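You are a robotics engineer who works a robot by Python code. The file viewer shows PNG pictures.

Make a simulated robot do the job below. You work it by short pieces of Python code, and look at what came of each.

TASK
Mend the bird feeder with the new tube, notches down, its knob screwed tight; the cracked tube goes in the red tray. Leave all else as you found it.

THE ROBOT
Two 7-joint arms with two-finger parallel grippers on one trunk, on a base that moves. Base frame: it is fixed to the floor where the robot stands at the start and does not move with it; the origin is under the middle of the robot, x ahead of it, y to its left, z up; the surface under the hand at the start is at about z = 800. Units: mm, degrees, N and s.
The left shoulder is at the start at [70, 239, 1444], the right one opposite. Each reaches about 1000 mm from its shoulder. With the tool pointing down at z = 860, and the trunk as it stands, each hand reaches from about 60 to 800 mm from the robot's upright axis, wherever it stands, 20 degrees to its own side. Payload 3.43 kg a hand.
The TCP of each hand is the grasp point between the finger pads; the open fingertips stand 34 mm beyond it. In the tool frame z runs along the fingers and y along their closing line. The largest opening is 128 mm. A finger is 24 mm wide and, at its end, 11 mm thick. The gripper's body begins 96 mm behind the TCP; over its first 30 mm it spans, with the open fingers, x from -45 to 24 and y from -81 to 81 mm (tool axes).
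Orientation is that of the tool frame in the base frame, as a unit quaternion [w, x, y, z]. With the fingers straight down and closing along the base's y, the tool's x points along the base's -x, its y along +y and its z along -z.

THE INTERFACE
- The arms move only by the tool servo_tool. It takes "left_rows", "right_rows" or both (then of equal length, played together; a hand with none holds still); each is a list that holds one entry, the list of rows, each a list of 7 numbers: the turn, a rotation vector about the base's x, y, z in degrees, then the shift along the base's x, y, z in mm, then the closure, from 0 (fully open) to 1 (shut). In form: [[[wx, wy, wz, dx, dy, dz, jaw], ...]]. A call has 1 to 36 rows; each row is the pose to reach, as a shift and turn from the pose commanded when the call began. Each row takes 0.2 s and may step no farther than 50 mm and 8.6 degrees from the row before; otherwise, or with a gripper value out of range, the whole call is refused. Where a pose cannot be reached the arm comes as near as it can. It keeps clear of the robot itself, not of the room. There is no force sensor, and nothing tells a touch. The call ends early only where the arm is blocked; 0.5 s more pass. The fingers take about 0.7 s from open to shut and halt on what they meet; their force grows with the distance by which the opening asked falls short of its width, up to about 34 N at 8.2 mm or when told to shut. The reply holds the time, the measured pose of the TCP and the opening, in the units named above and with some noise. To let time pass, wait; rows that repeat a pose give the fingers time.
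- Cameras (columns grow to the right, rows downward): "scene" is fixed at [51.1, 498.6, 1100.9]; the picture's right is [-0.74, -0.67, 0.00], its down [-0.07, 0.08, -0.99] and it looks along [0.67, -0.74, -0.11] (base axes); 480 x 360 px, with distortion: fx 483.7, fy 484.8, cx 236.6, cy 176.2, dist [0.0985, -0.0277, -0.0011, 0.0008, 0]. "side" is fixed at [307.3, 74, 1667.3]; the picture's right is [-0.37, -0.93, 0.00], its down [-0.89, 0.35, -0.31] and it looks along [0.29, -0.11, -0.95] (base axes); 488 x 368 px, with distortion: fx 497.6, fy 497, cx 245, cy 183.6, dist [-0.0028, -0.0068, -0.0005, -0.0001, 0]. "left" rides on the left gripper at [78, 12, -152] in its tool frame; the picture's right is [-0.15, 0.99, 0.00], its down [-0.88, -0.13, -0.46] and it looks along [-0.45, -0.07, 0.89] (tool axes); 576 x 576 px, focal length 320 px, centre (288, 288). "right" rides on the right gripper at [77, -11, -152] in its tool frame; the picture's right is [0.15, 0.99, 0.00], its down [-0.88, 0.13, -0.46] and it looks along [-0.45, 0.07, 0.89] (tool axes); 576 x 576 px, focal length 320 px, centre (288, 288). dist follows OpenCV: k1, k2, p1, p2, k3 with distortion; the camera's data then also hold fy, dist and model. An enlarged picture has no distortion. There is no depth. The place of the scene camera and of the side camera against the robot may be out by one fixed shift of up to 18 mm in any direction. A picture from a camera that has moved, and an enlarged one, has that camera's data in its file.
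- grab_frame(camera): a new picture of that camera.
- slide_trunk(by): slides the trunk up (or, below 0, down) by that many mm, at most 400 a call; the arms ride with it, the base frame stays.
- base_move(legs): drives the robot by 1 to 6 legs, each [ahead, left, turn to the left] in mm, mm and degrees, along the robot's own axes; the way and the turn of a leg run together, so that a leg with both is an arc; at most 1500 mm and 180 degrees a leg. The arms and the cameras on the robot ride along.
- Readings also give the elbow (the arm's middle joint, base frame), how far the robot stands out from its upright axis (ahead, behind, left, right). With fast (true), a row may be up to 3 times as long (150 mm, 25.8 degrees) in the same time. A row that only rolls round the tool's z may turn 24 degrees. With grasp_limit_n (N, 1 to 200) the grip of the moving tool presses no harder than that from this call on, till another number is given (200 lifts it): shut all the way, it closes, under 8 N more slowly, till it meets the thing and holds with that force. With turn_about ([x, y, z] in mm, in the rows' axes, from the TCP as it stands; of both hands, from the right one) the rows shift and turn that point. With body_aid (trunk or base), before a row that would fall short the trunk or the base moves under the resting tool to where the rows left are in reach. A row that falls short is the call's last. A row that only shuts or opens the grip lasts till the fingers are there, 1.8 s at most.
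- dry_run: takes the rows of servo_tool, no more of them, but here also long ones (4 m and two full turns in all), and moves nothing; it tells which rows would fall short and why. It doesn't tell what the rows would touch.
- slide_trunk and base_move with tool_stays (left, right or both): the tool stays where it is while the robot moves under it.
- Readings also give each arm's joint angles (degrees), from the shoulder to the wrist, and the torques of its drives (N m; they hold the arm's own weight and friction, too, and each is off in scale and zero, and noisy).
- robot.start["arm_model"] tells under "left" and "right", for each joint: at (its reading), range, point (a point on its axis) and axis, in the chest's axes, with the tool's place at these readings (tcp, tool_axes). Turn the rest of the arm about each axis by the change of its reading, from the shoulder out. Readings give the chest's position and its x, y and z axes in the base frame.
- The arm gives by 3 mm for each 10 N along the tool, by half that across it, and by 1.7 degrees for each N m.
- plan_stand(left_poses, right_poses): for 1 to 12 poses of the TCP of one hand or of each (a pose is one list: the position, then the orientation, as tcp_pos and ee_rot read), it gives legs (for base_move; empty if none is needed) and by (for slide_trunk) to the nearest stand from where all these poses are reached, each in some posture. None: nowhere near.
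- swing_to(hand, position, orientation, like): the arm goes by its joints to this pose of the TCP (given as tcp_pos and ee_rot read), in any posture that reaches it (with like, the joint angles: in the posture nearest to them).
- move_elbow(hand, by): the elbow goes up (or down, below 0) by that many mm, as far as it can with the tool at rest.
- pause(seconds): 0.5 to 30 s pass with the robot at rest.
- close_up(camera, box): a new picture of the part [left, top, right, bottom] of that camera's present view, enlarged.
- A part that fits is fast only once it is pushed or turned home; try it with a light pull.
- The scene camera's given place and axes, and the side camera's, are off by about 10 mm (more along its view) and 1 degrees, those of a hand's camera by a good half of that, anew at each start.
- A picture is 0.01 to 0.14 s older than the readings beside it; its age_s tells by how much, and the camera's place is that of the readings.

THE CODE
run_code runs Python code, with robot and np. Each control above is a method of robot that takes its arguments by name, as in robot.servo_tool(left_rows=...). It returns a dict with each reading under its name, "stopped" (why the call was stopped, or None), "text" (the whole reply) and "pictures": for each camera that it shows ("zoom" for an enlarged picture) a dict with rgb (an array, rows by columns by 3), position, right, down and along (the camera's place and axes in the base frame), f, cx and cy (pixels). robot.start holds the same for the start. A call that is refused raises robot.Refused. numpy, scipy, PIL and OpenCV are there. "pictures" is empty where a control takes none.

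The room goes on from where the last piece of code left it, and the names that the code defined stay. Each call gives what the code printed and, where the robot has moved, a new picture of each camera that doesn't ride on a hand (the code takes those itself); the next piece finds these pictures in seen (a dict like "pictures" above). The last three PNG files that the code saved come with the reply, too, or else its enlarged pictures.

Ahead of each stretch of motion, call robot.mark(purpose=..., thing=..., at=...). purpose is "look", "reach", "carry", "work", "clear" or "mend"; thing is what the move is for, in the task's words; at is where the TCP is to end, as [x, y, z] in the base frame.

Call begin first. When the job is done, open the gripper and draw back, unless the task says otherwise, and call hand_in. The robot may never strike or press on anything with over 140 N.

Request:
begin()

```text
The code runs in /workdir/runs/start0.
t: 0.0
left_tcp_pos: [598.9, 172.7, 1093.7]
left_ee_rot: [-0.001, -0.001, 1.0, -0.001]
left_finger_gap: 127.7
left_joint angles: [82.1, 35.8, -95.9, 101.6, 81.3, -80.9, 66.8]
left_joint torques: [22.79, 1.67, 10.64, -0.18, -0.2, 0.36, 0.34]
left_elbow: [429.2, 463.1, 1391.0]
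right_tcp_pos: [535.2, -278.8, 999.8]
right_ee_rot: [-0.001, 0.0, 1.0, 0.001]
right_finger_gap: 128.2
right_joint angles: [102.9, -23.6, 146.9, 108.6, 95.1, 37.7, 98.6]
right_joint torques: [24.0, 1.67, -6.91, 2.14, 0.06, 0.23, -0.02]
right_elbow: [462.9, -83.9, 1506.0]
trunk travel left (down, up): [-924.0, 16.0]
robot x, y, heading: [0.3, 0.7, -0.0]
stands out: [650.0, 299.0, 538.0, 360.0]
chest position: [6.4, 1.8, 1443.5]
chest axes: [[1.0, 0.0, -0.0046], [0.0, 1.0, -0.0009], [0.0046, 0.0009, 1.0]]
at 0 s; pictures: scene, side
```

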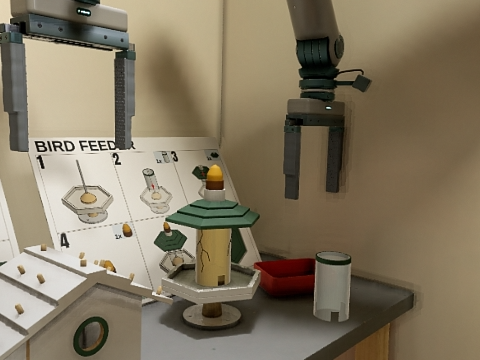

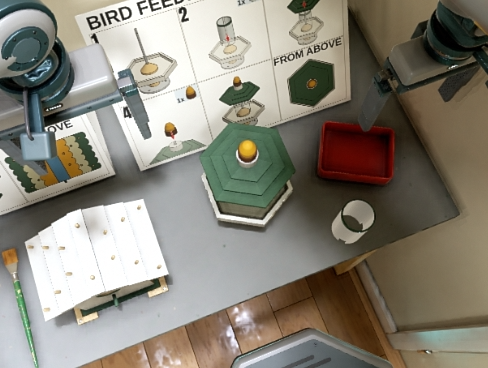

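```python
from PIL import Image
import os
def save(p, name, scale=1):
    im = Image.fromarray(np.asarray(p['rgb']).astype(np.uint8))
    if scale!=1: im = im.resize((int(im.width*scale), int(im.height*scale)), Image.LANCZOS)
    im.save(name)
print(robot.start.keys())
print(robot.start['arm_model'])
for c,p in robot.start['pictures'].items():
    print(c, {k:v for k,v in p.items() if k!='rgb'})
r = robot.close_up(camera='side', box=[60,0,360,190]); save(r['pictures']['zoom'],'a.png'); print(r['text'])
r = robot.close_up(camera='scene', box=[20,130,260,310]); save(r['pictures']['zoom'],'b.png')
r = robot.close_up(camera='scene', box=[140,150,380,340]); save(r['pictures']['zoom'],'c.png')
print({k:v for k,v in r['pictures']['zoom'].items() if k!='rgb'}, r['pictures']['zoom']['rgb'].shape)
```

```text
dict_keys(['stopped', 'text', 't', 'left_tcp_pos', 'left_ee_rot', 'left_finger_gap', 'left_joint angles', 'left_joint torques', 'left_elbow', 'right_tcp_pos', 'right_ee_rot', 'right_finger_gap', 'right_joint angles', 'right_joint torques', 'right_elbow', 'trunk travel left (down, up)', 'robot x, y, heading', 'stands out', 'chest position', 'chest axes', 'pictures', 'arm_model'])
{'left': {'at': [82.06, 35.83, -95.92, 101.56, 81.28, -80.93, 66.84], 'range': [[-66.0, 170.0], [-23.0, 147.0], [-147.0, 147.0], [2.0, 144.0], [-164.0, 164.0], [-115.0, 115.0], [-172.0, 172.0]], 'point': [[63.4, 162.0, 0.8], [63.4, 238.2, 0.9], [166.7, 313.4, -13.0], [426.0, 462.7, -51.2], [497.5, 378.4, -72.6], [586.9, 170.7, -108.2], [587.4, 170.8, -163.2]], 'axis': [[0.0, -1.0, -0.0009], [0.1337, -0.0009, 0.991], [-0.8035, -0.5855, 0.1079], [-0.1928, 0.0844, -0.9776], [-0.3908, 0.9073, 0.1554], [-0.9189, -0.3944, -0.008], [-0.0082, -0.0011, 1.0]], 'slides': [False, False, False, False, False, False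, False], 'tcp': [588.9, 171.0, -344.2], 'tool_axes': [[-1.0, -0.0011, -0.0082], [-0.0011, 1.0, 0.0011], [0.0082, 0.0011, -1.0]]}, 'right': {'at': [102.87, -23.58, 146.85, 108.61, 95.12, 37.66, 98.62], 'range': [[-66.0, 170.0], [-23.0, 147.0], [-147.0, 147.0], [2.0, 144.0], [-164.0, 164.0], [-115.0, 115.0], [-172.0, 172.0]], 'point': [[63.4, -164.6, 0.5], [63.4, -240.7, 0.4], [178.1, -189.3, 27.3], [458.9, -85.7, 64.8], [501.2, -143.4, -22.1], [523.5, -281.1, -203.5], [523.9, -281.0, -258.5]], 'axis': [[0.0, -1.0, -0.0009], [0.2272, 0.0009, -0.9738], [0.8925, 0.3999, 0.2086], [-0.202, 0.7679, -0.6079], [0.0974, -0.6019, -0.7926], [0.9887, 0.1499, 0.0076], [0.0073, 0.0027, -1.0]], 'slides': [False, False, False, False, False, False, False], 'tcp': [525.2, -280.5, -439.5], 'tool_axes': [[-1.0, 0.0, -0.0073], [0.0, 1.0, 0.0027], [0.0073, 0.0027, -1.0]]}}
scene {'position': array([  51.1,  498.6, 1100.9]), 'right': array([-0.7405, -0.6721,  0.    ]), 'down': array([-0.0714,  0.0787, -0.9943]), 'along': array([ 0.6683, -0.7363, -0.1062]), 'f': 483.7, 'cx': 236.6, 'cy': 176.2, 'fy': 484.8, 'dist': array([ 0.0985, -0.0277, -0.0011,  0.0008,  0.    ]), 'model': 'radial', 'age_s': 0.114}
right {'position': array([ 457.3, -291. , 1152.1]), 'right': array([-1.464e-01,  9.892e-01, -3.000e-04]), 'down': array([0.8808, 0.1306, 0.4551]), 'along': array([ 0.4503,  0.0664, -0.8904]), 'f': 319.5, 'cx': 288.0, 'cy': 288.0, 'age_s': 0.038}
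left {'position': array([ 522. ,  185.1, 1244.9]), 'right': array([ 1.461e-01,  9.893e-01, -9.000e-04]), 'down': array([ 0.8813, -0.1297,  0.4544]), 'along': array([ 0.4495, -0.0672, -0.8908]), 'f': 319.5, 'cx': 288.0, 'cy': 288.0, 'age_s': 0.051}
side {'position': array([ 307.3,   74. , 1667.3]), 'right': array([-0.3653, -0.9309,  0.    ]), 'down': array([-0.8851,  0.3473, -0.3098]), 'along': array([ 0.2884, -0.1132, -0.9508]), 'f': 497.6, 'cx': 245.0, 'cy': 183.6, 'fy': 497.0, 'dist': array([-0.0028, -0.0068, -0.0005, -0.0001,  0.    ]), 'model': 'radial', 'age_s': 0.078}
1.63 times; it has an f, cx and cy of its own
{'position': array([  51.1,  498.6, 1100.9]), 'right': array([-0.7405, -0.6721,  0.    ]), 'down': array([-0.0714,  0.0787, -0.9943]), 'along': array([ 0.6683, -0.7363, -0.1062]), 'f': 922.2, 'cx': 196.2, 'cy': 49.7, 'age_s': 0.114} (358, 480, 3)
at 0 s; pictures: a.png, b.png, c.png
```

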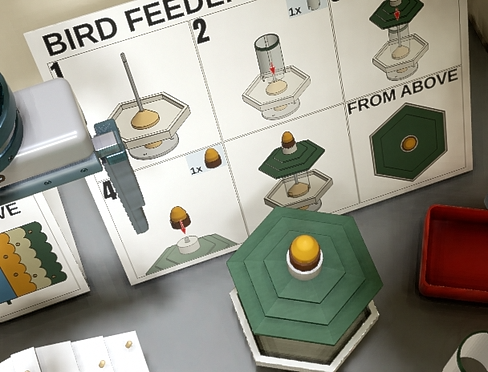

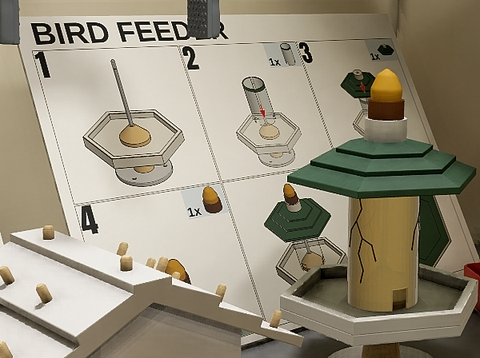

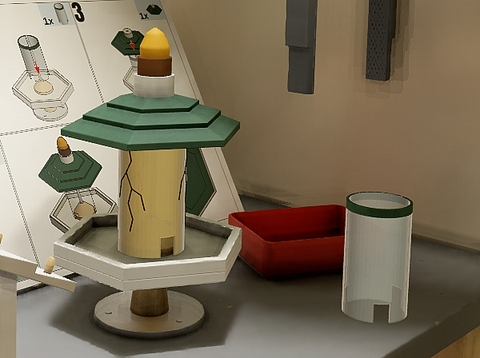

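```python
P={}
def zoom(cam, box, name=None, scale=1.6):
    r = robot.close_up(camera=cam, box=box); p=r['pictures']['zoom']
    if name:
        save(p,name+'.png',scale); P[name]=p
    return p
def grab(cam, name=None, scale=1.5):
    r = robot.grab_frame(camera=cam); p=r['pictures'][cam]
    if name:
        save(p,name+'.png',scale); P[name]=p
    return p
grab('left','l0'); grab('right','r0')
zoom('side',[180,0,360,135],'s_sheet',2)
```

```text
at 0 s; pictures: l0.png, r0.png, s_sheet.png
```

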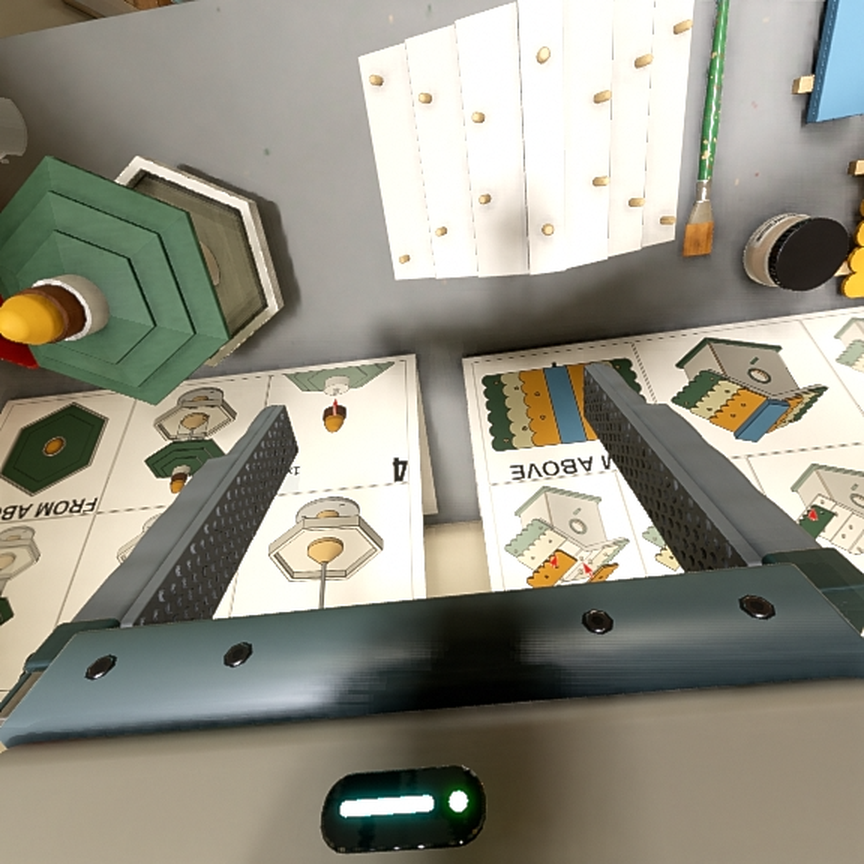

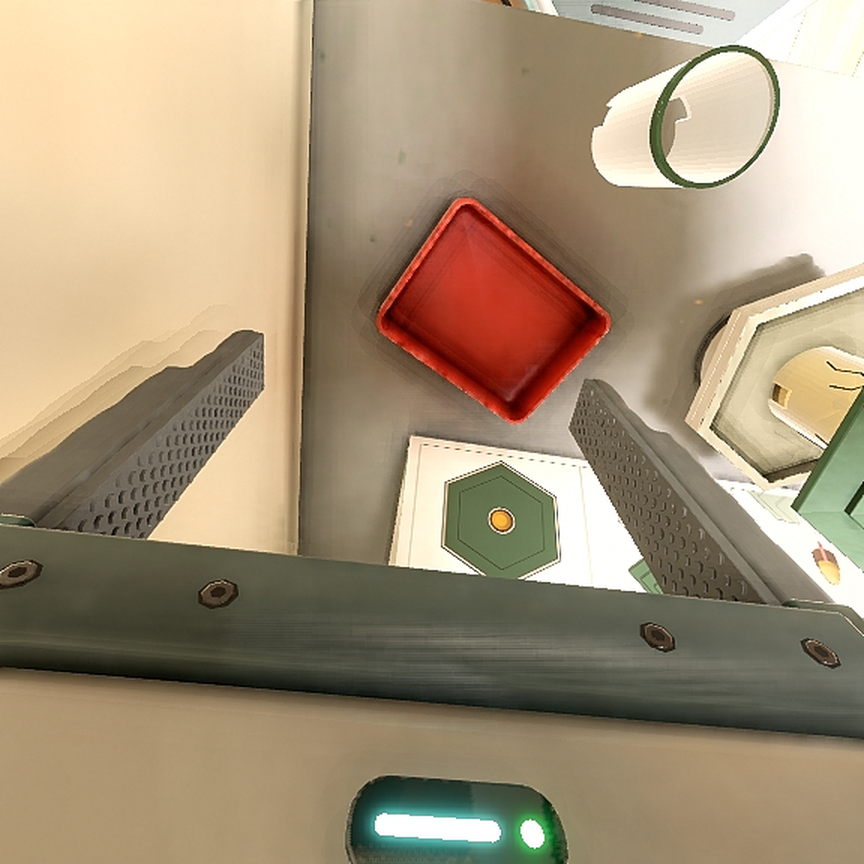

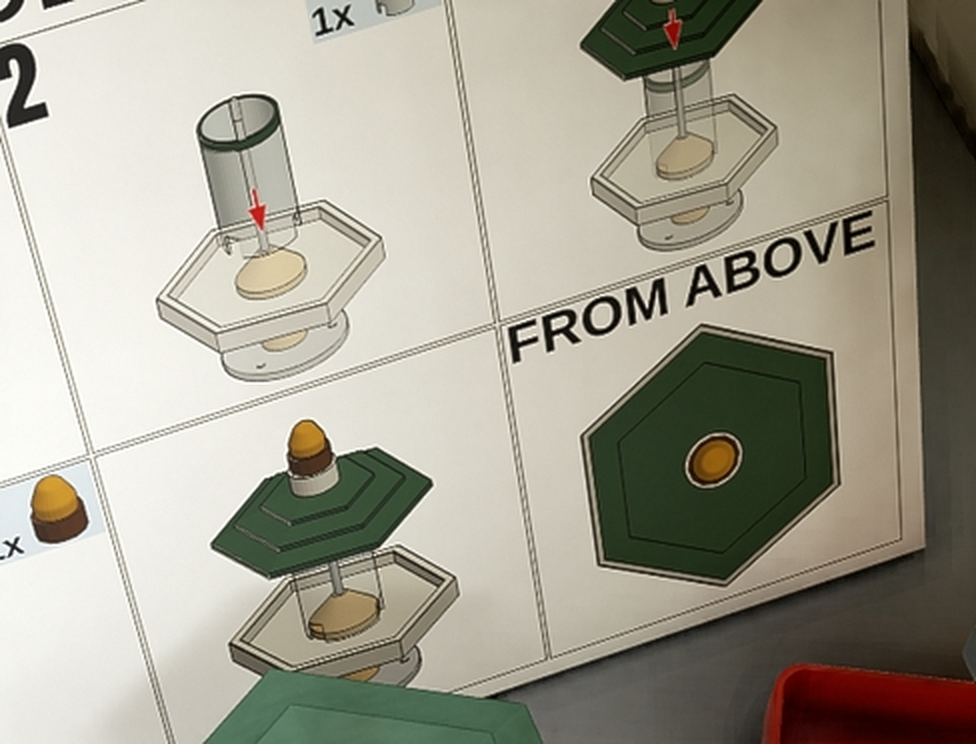

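```python
zoom('scene',[170,155,260,235],'sc_top',2)
zoom('scene',[150,245,270,335],'sc_bot',2)
zoom('scene',[275,240,385,330],'sc_tube',2)
for k in ['sc_top','sc_bot','sc_tube']: print({a:b for a,b in P[k].items() if a!='rgb'}, P[k]['rgb'].shape)
```

```text
{'position': array([  51.1,  498.6, 1100.9]), 'right': array([-0.7405, -0.6721,  0.    ]), 'down': array([-0.0714,  0.0787, -0.9943]), 'along': array([ 0.6683, -0.7363, -0.1062]), 'f': 2173.0, 'cx': 336.9, 'cy': 95.0, 'age_s': 0.114} (358, 480, 3)
{'position': array([  51.1,  498.6, 1100.9]), 'right': array([-0.7405, -0.6721,  0.    ]), 'down': array([-0.0714,  0.0787, -0.9943]), 'along': array([ 0.6683, -0.7363, -0.1062]), 'f': 1941.5, 'cx': 346.1, 'cy': -273.1, 'age_s': 0.114} (358, 480, 3)
{'position': array([  51.1,  498.6, 1100.9]), 'right': array([-0.7405, -0.6721,  0.    ]), 'down': array([-0.0714,  0.0787, -0.9943]), 'along': array([ 0.6683, -0.7363, -0.1062]), 'f': 1945.8, 'cx': -131.8, 'cy': -253.6, 'age_s': 0.114} (358, 480, 3)
at 0 s; pictures: sc_top.png, sc_bot.png, sc_tube.png
```

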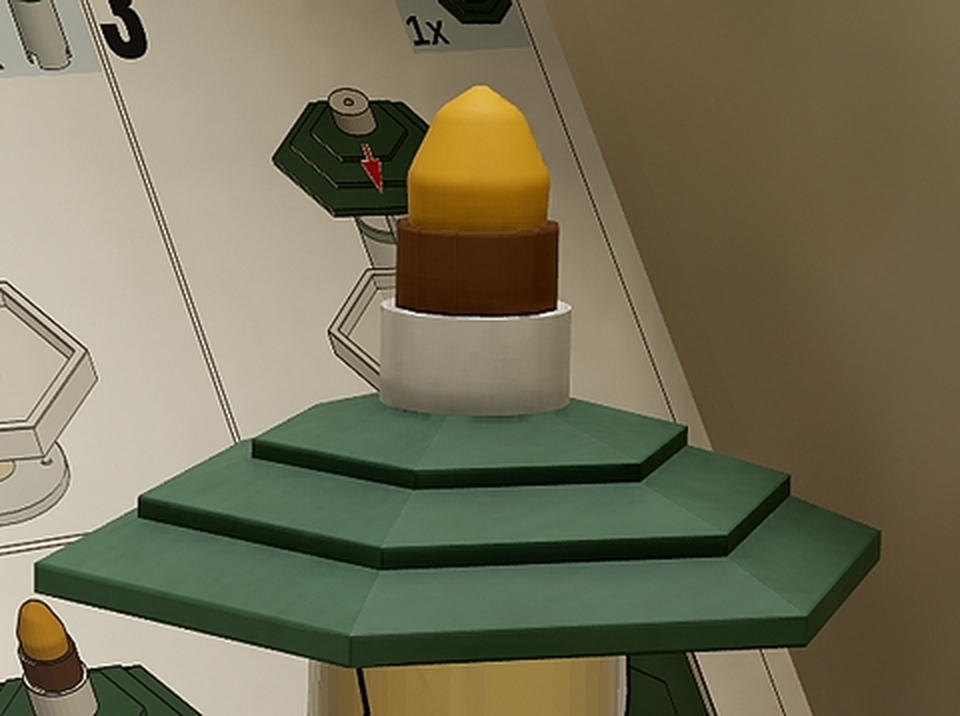

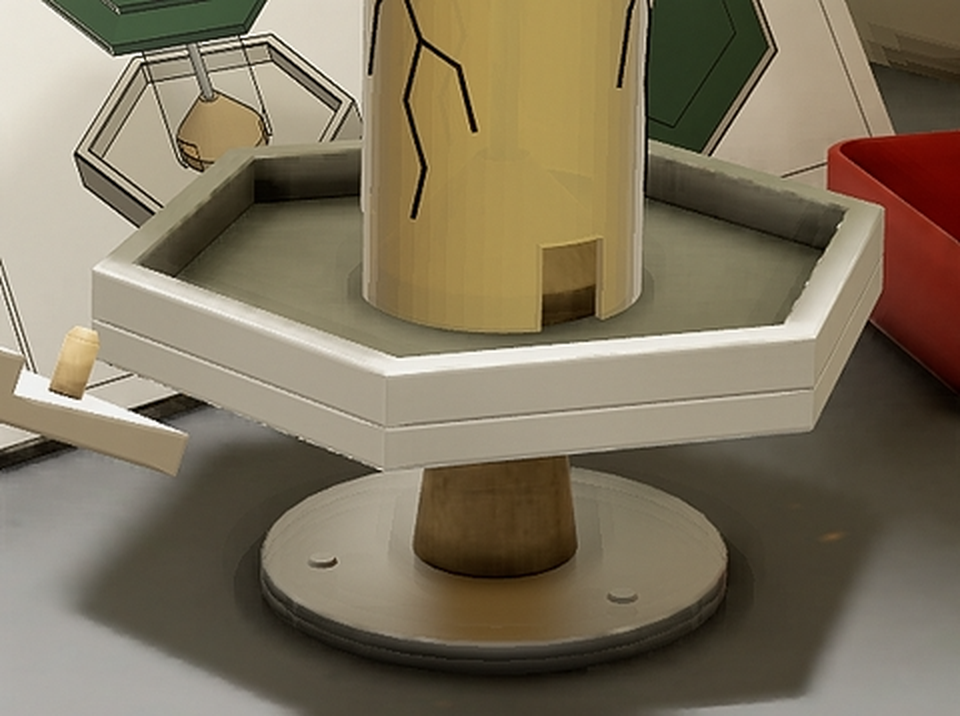

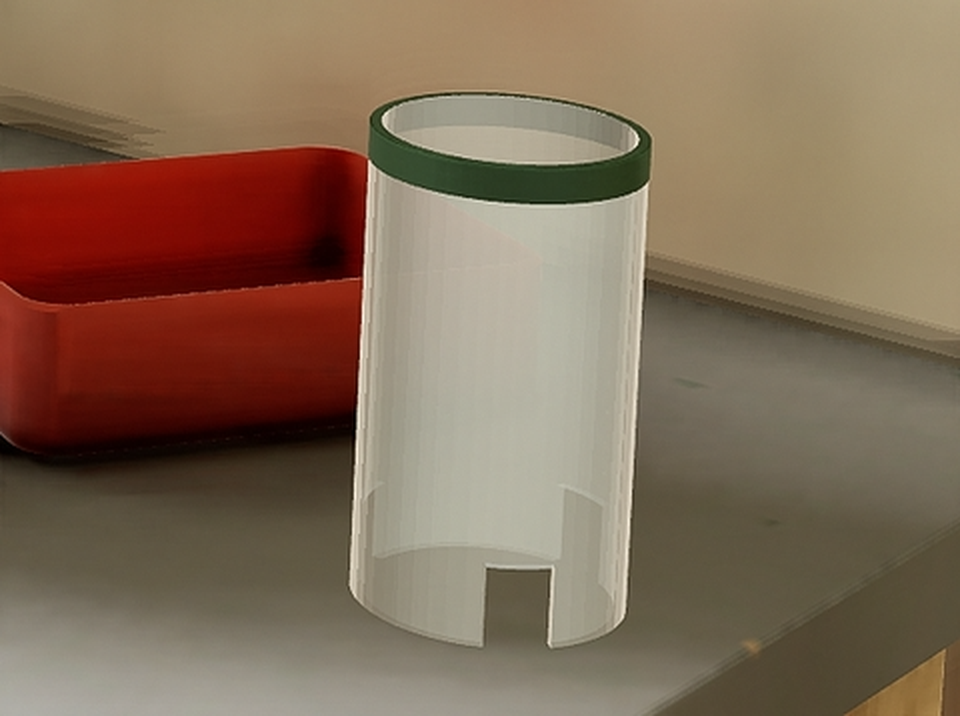

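```python
zoom('side',[180,115,320,235],'sd_f',2)
zoom('side',[300,110,420,255],'sd_t',2)
zoom('left',[0,90,200,290],'l_f',1.6)
for k in ['sd_f','sd_t','l_f']: print({a:b for a,b in P[k].items() if a!='rgb'}, P[k]['rgb'].shape)
```

```text
{'position': array([ 307.3,   74. , 1667.3]), 'right': array([-0.3653, -0.9309,  0.    ]), 'down': array([-0.8851,  0.3473, -0.3098]), 'along': array([ 0.2884, -0.1132, -0.9508]), 'f': 1542.3, 'cx': 228.4, 'cy': 212.8, 'age_s': 0.078} (372, 488, 3)
{'position': array([ 307.3,   74. , 1667.3]), 'right': array([-0.3653, -0.9309,  0.    ]), 'down': array([-0.8851,  0.3473, -0.3098]), 'along': array([ 0.2884, -0.1132, -0.9508]), 'f': 1275.1, 'cx': -50.9, 'cy': 188.8, 'age_s': 0.078} (372, 488, 3)
{'position': array([ 522. ,  185.1, 1244.9]), 'right': array([ 1.461e-01,  9.893e-01, -9.000e-04]), 'down': array([ 0.8813, -0.1297,  0.4544]), 'along': array([ 0.4495, -0.0672, -0.8908]), 'f': 920.0, 'cx': 829.4, 'cy': 570.2, 'age_s': 0.051} (576, 576, 3)
at 0 s; pictures: sd_f.png, sd_t.png, l_f.png
```

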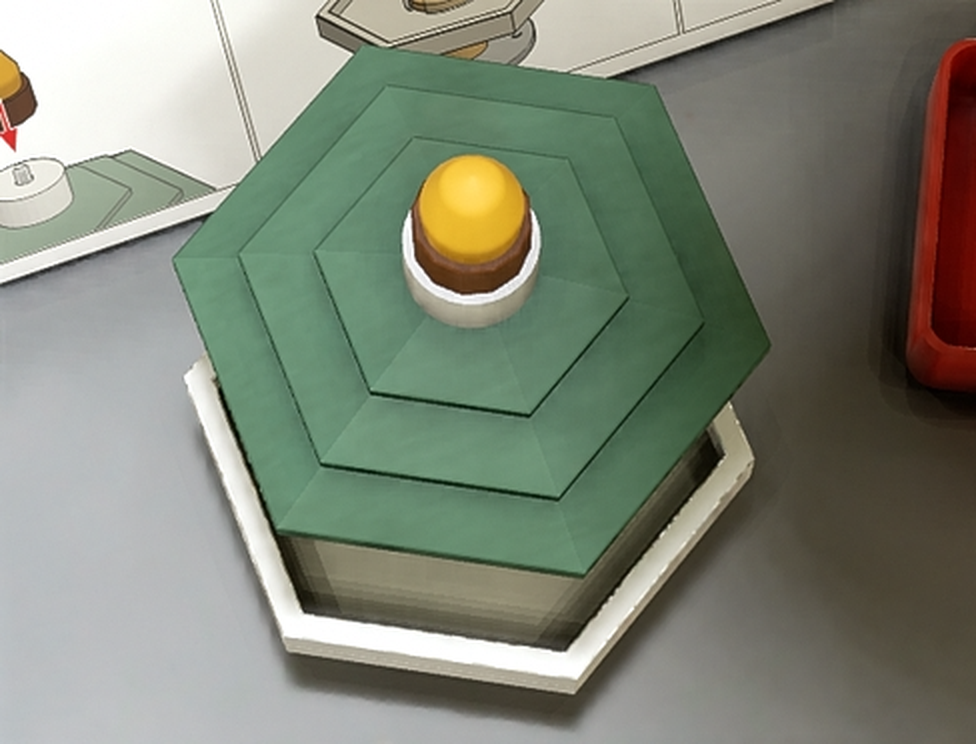

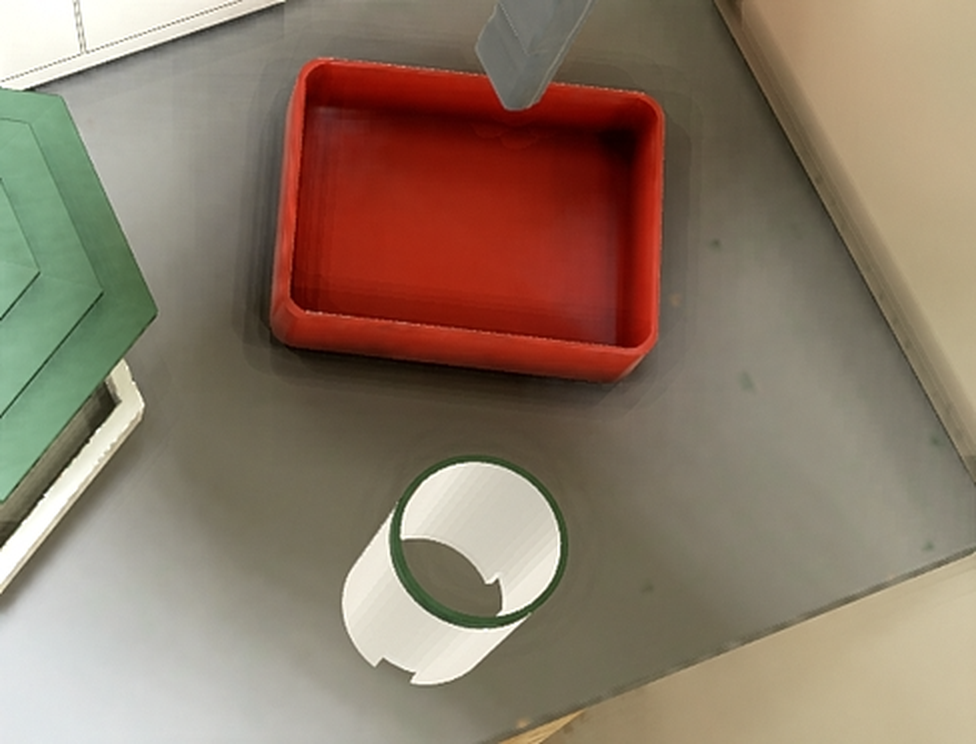

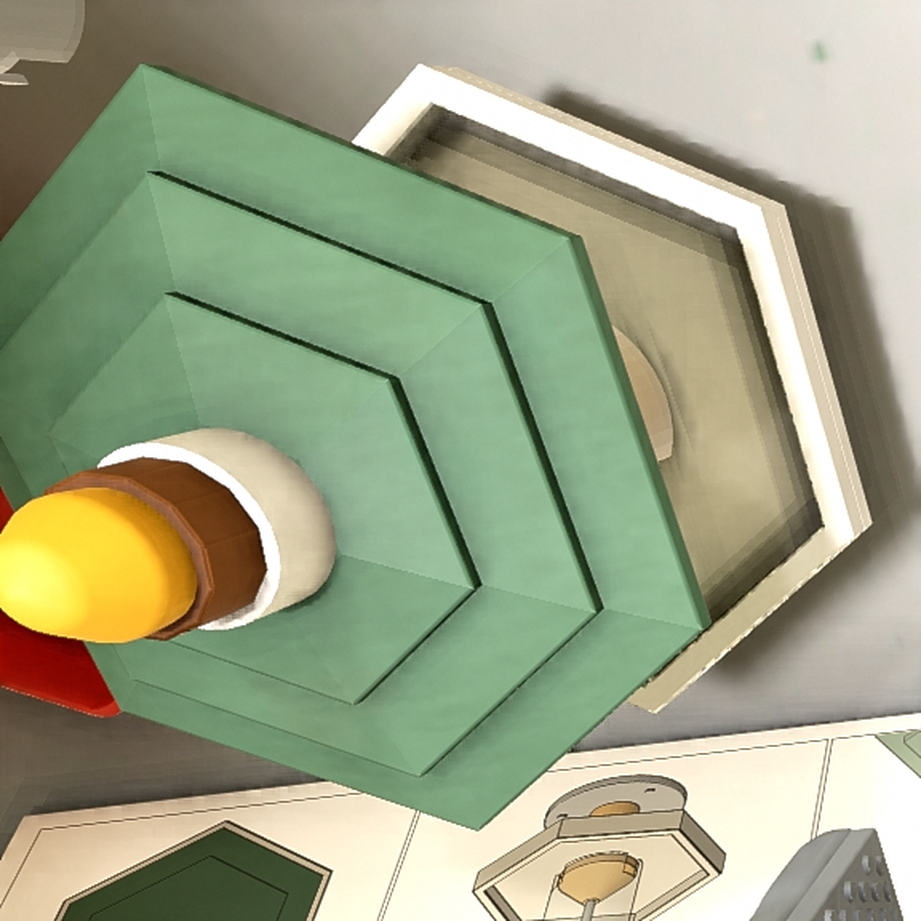

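```python
import cv2
from scipy.spatial.transform import Rotation as Rot
from scipy.optimize import least_squares
np.set_printoptions(precision=1, suppress=True, linewidth=150)
def ray(p,u,v,s=1):
    u=(u+0.5)/s-0.5; v=(v+0.5)/s-0.5
    x=(u-p['cx'])/p['f']; y=(v-p['cy'])/p.get('fy',p['f'])
    if 'dist' in p and p['dist'] is not None:
        q=cv2.undistortPoints(np.array([[[x,y]]],float),np.eye(3),np.array(p['dist'],float)); x,y=q[0,0]
    d=x*np.array(p['right'])+y*np.array(p['down'])+np.array(p['along'])
    return np.array(p['position'],float), d/np.linalg.norm(d)
def proj(p,X,s=1):
    d=np.asarray(X,float)-np.array(p['position'])
    x=d@np.array(p['right']); y=d@np.array(p['down']); z=d@np.array(p['along'])
    x=x/z;y=y/z
    if 'dist' in p and p['dist'] is not None:
        k1,k2,p1,p2,k3=p['dist']; r2=x*x+y*y; k=1+k1*r2+k2*r2*r2+k3*r2**3
        x,y=x*k+2*p1*x*y+p2*(r2+2*x*x), y*k+p1*(r2+2*y*y)+2*p2*x*y
    return np.stack([(x*p['f']+p['cx']+0.5)*s-0.5,(y*p.get('fy',p['f'])+p['cy']+0.5)*s-0.5],-1)
def tri(*rays):
    A=np.zeros((3,3));b=np.zeros(3)
    for o,d in rays:
        M=np.eye(3)-np.outer(d,d);A+=M;b+=M@o
    X=np.linalg.solve(A,b)
    return X,np.array([np.linalg.norm((np.eye(3)-np.outer(d,d))@(X-o)) for o,d in rays])
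def onz(r,z):
    o,d=r; return o+d*(z-o[2])/d[2]
for q in [(174,260), (358,46), (655,85), (771,345), (584,573), (277,530)]:
    print('side',onz(ray(P['sd_f'],*q,2),970))
for q in [(142,66), (570,237), (700,628), (478,830)]:
    print('left',onz(ray(P['l_f'],*q,1.6),970))
for q in [(35,564), (350,636), (806,617), (881,531)]:
    print('scene',onz(ray(P['sc_top'],*q,2),970))
print('tip', tri(ray(P['sc_top'],480,86,2), ray(P['sd_f'],472,190,2), ray(P['l_f'],15,580,1.6)))
print('tube top', tri(ray(P['sc_tube'],511,130,2), ray(P['sd_t'],480,538,2), ray(P['r0'],718,115,1.5)))
zoom('right',[370,10,550,140],'r_t',1.6)
zoom('right',[426,170,576,400],'r_f',1.6)
zoom('right',[230,110,430,300],'r_tray',1.6)
```

```text
side [583.2  39.4 970. ]
side [620.  -22.3 970. ]
side [583.4 -86.7 970. ]
side [510.4 -86.5 970. ]
side [474.3 -23.4 970. ]
side [510.4  39.8 970. ]
left [480.2  -3.3 970. ]
left [514.5  55.9 970. ]
left [582.9  54.8 970. ]
left [616.8  -4.2 970. ]
scene [577.8  67.8 970. ]
scene [501.6  72.1 970. ]
scene [461.5  17.5 970. ]
scene [497.3 -43.3 970. ]
tip (array([ 550.3,  -14.7, 1038. ]), array([8.3, 9.5, 6.6]))
tube top (array([ 425.2, -163.5,  897.1]), array([16.7,  3.4, 15.9]))
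at 0 s; pictures: r_t.png, r_f.png, r_tray.png
```

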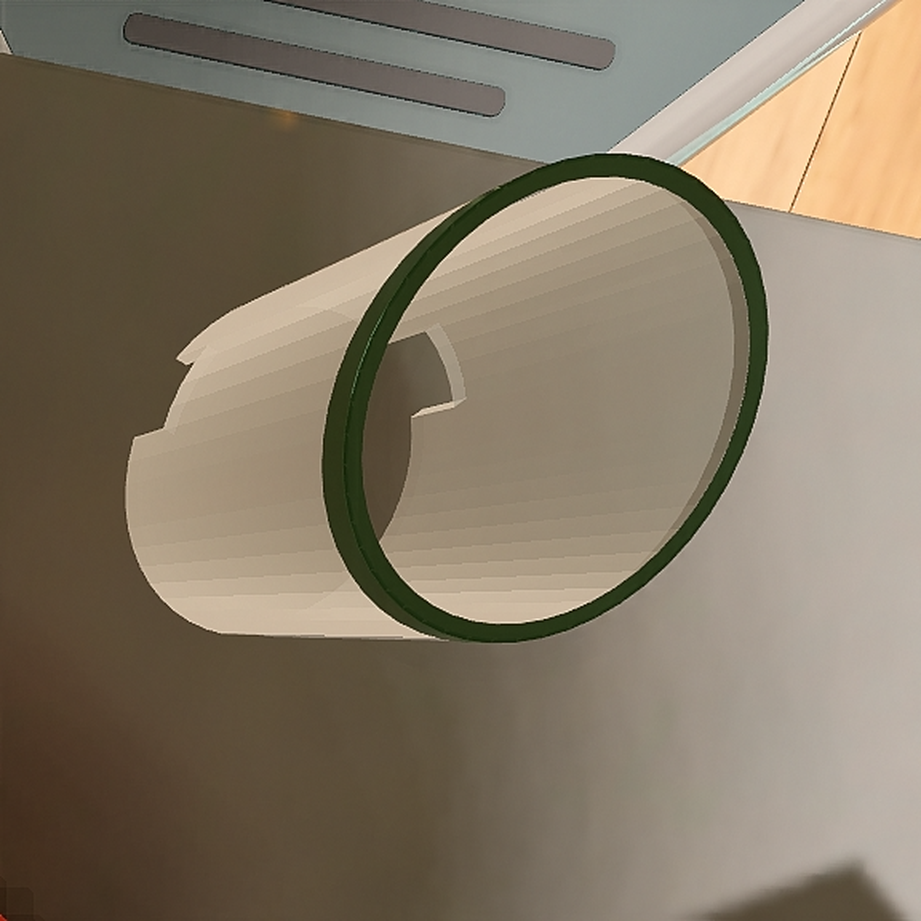

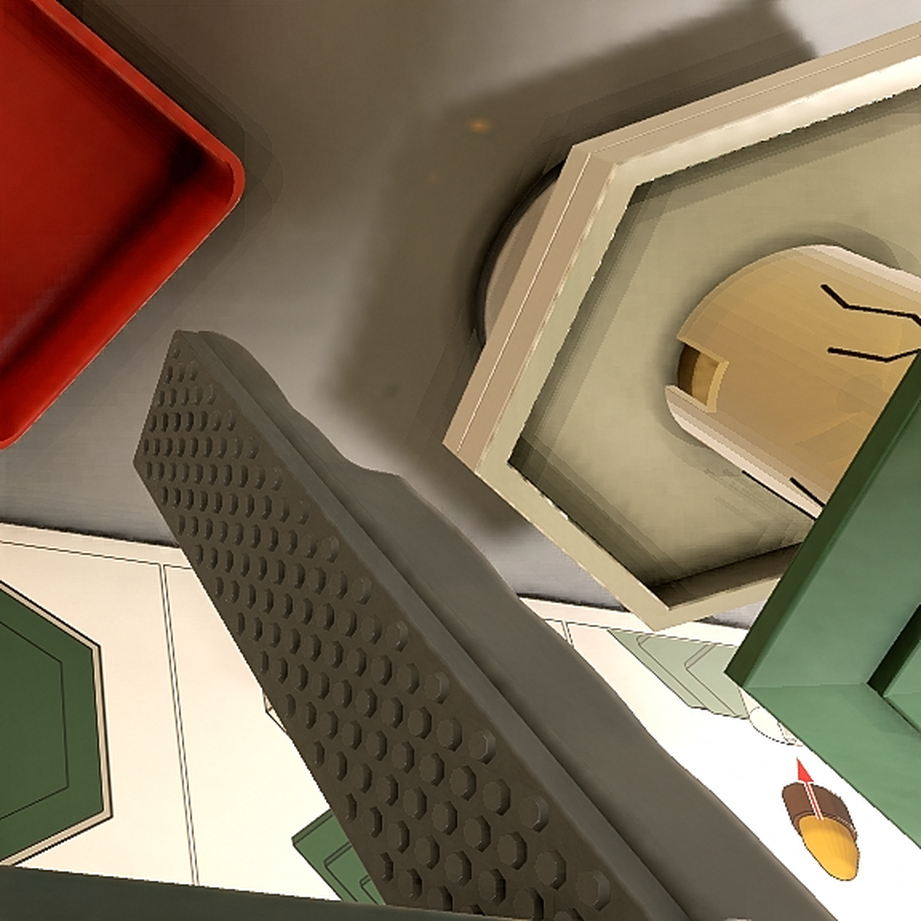

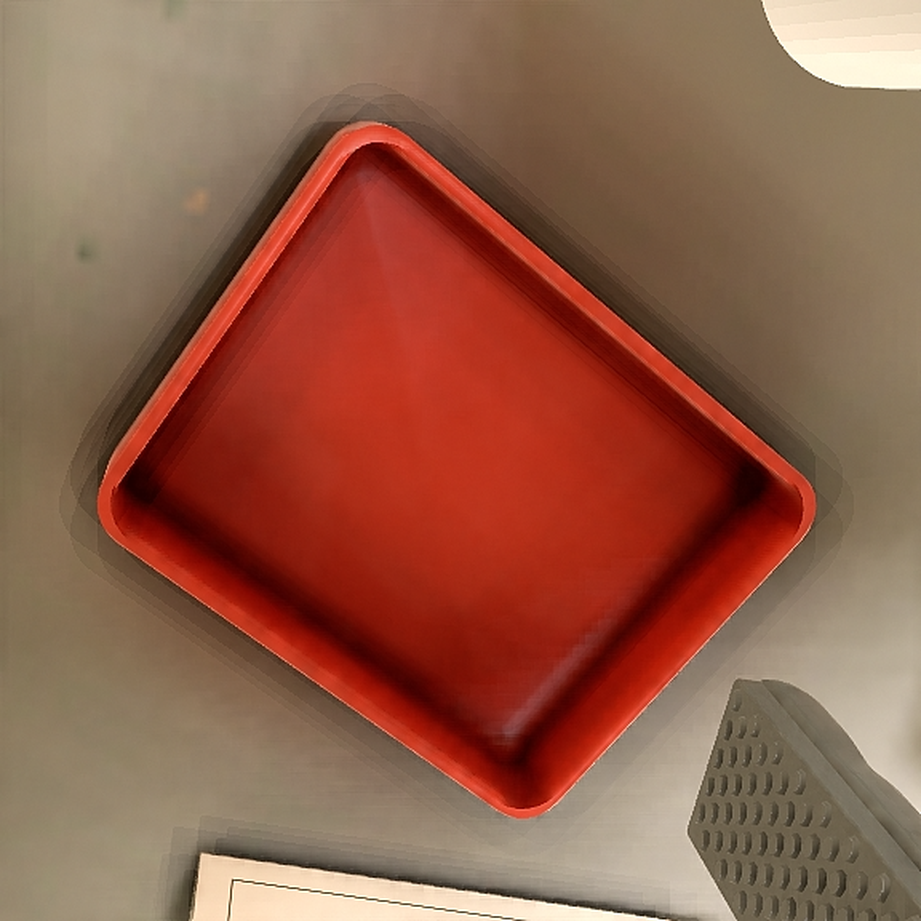

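```python
def tool_frame(rd,hand):
    q=rd[hand+'_ee_rot']; return np.array(rd[hand+'_tcp_pos'],float), Rot.from_quat([q[1],q[2],q[3],q[0]]).as_matrix()
from PIL import ImageDraw
def overlay(name, pts, s, out=None, r=4, color=(255,0,255), lines=()):
    p=P[name]; im=Image.fromarray(np.asarray(p['rgb']).astype(np.uint8)); im=im.resize((int(im.width*s),int(im.height*s)),Image.LANCZOS)
    d=ImageDraw.Draw(im)
    for X in pts:
        u,v=proj(p,X,s); d.line([u-r,v,u+r,v],fill=color); d.line([u,v-r,u,v+r],fill=color)
    for L in lines:
        d.line([tuple(x) for x in proj(p,np.array(L),s)],fill=(0,255,255))
    im.save((out or name+'_o')+'.png')
def tips(rd,hand):
    t,R=tool_frame(rd,hand); g=rd[hand+'_finger_gap']/2
    return [t+R@np.array([x,y,34]) for y in (-g,g) for x in (-12,12)]
zoom('scene',[270,140,370,215],'sc_rf',2); overlay('sc_rf',tips(robot.start,'right'),2,'sc_rf')
zoom('scene',[0,70,147,180],'sc_lf',2); overlay('sc_lf',tips(robot.start,'left'),2,'sc_lf')
zoom('right',[140,160,420,340],'r_ff',1.6); overlay('r_ff',tips(robot.start,'right'),1.6,'r_ff')
```

```text
at 0 s; pictures: sc_rf.png, sc_lf.png, r_ff.png
```

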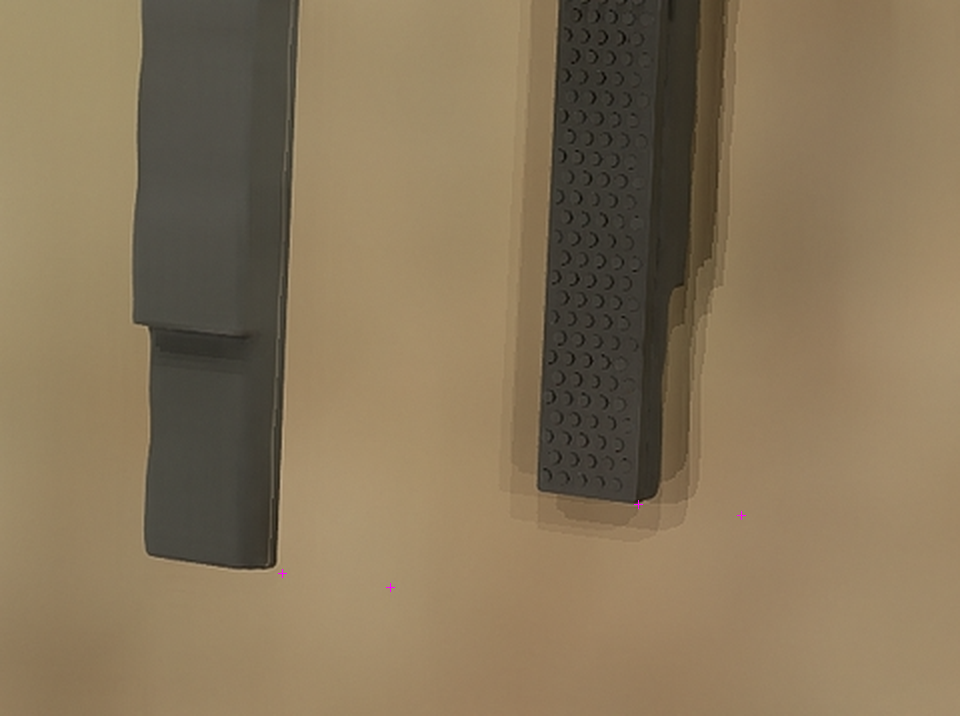

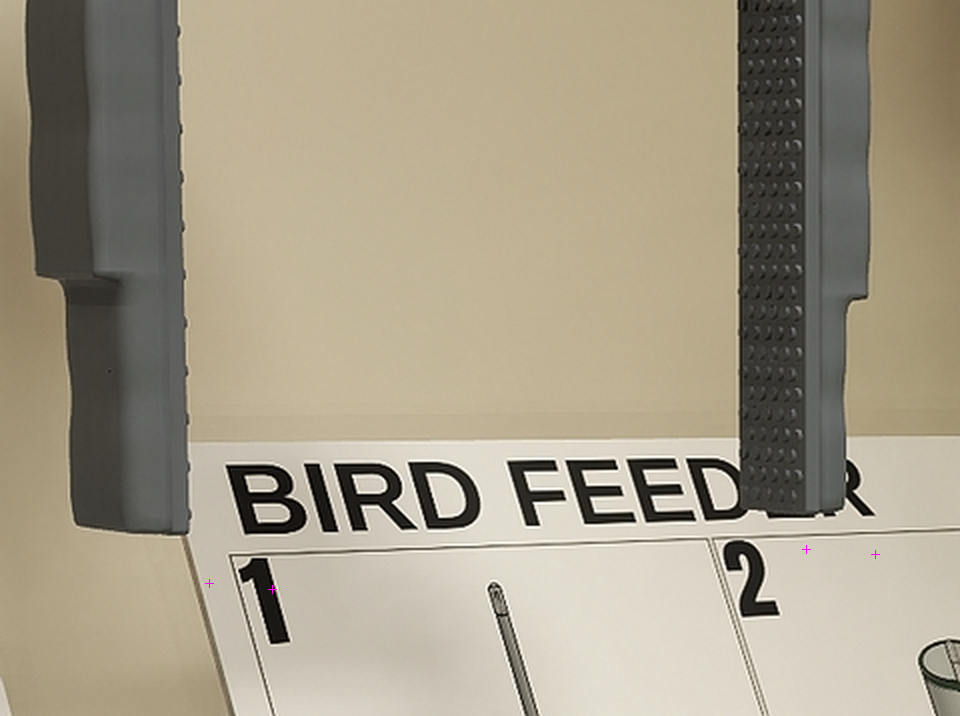

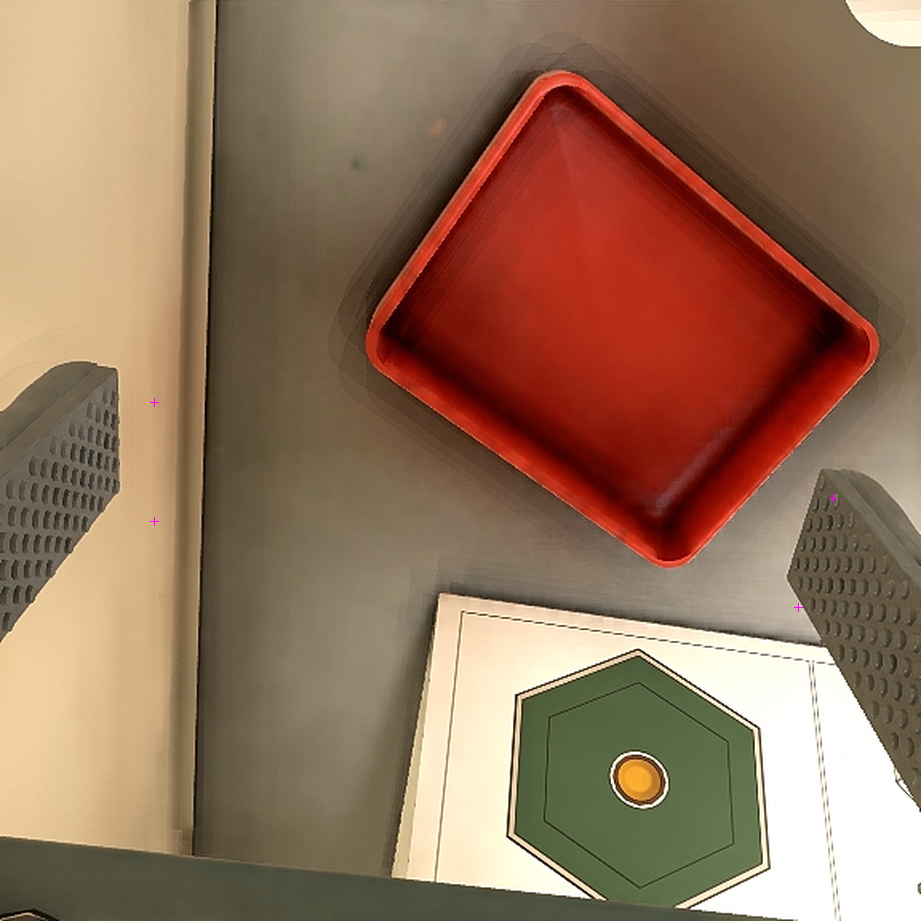

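```python
zoom('left',[150,160,430,340],'l_ff',1.6); overlay('l_ff',tips(robot.start,'left'),1.6,'l_ff')
zoom('side',[345,60,465,150],'sd_rf',2); overlay('sd_rf',tips(robot.start,'right'),2,'sd_rf')
zoom('side',[0,70,170,200],'sd_lf',2); overlay('sd_lf',tips(robot.start,'left'),2,'sd_lf')
```

```text
at 0 s; pictures: l_ff.png, sd_rf.png, sd_lf.png
```

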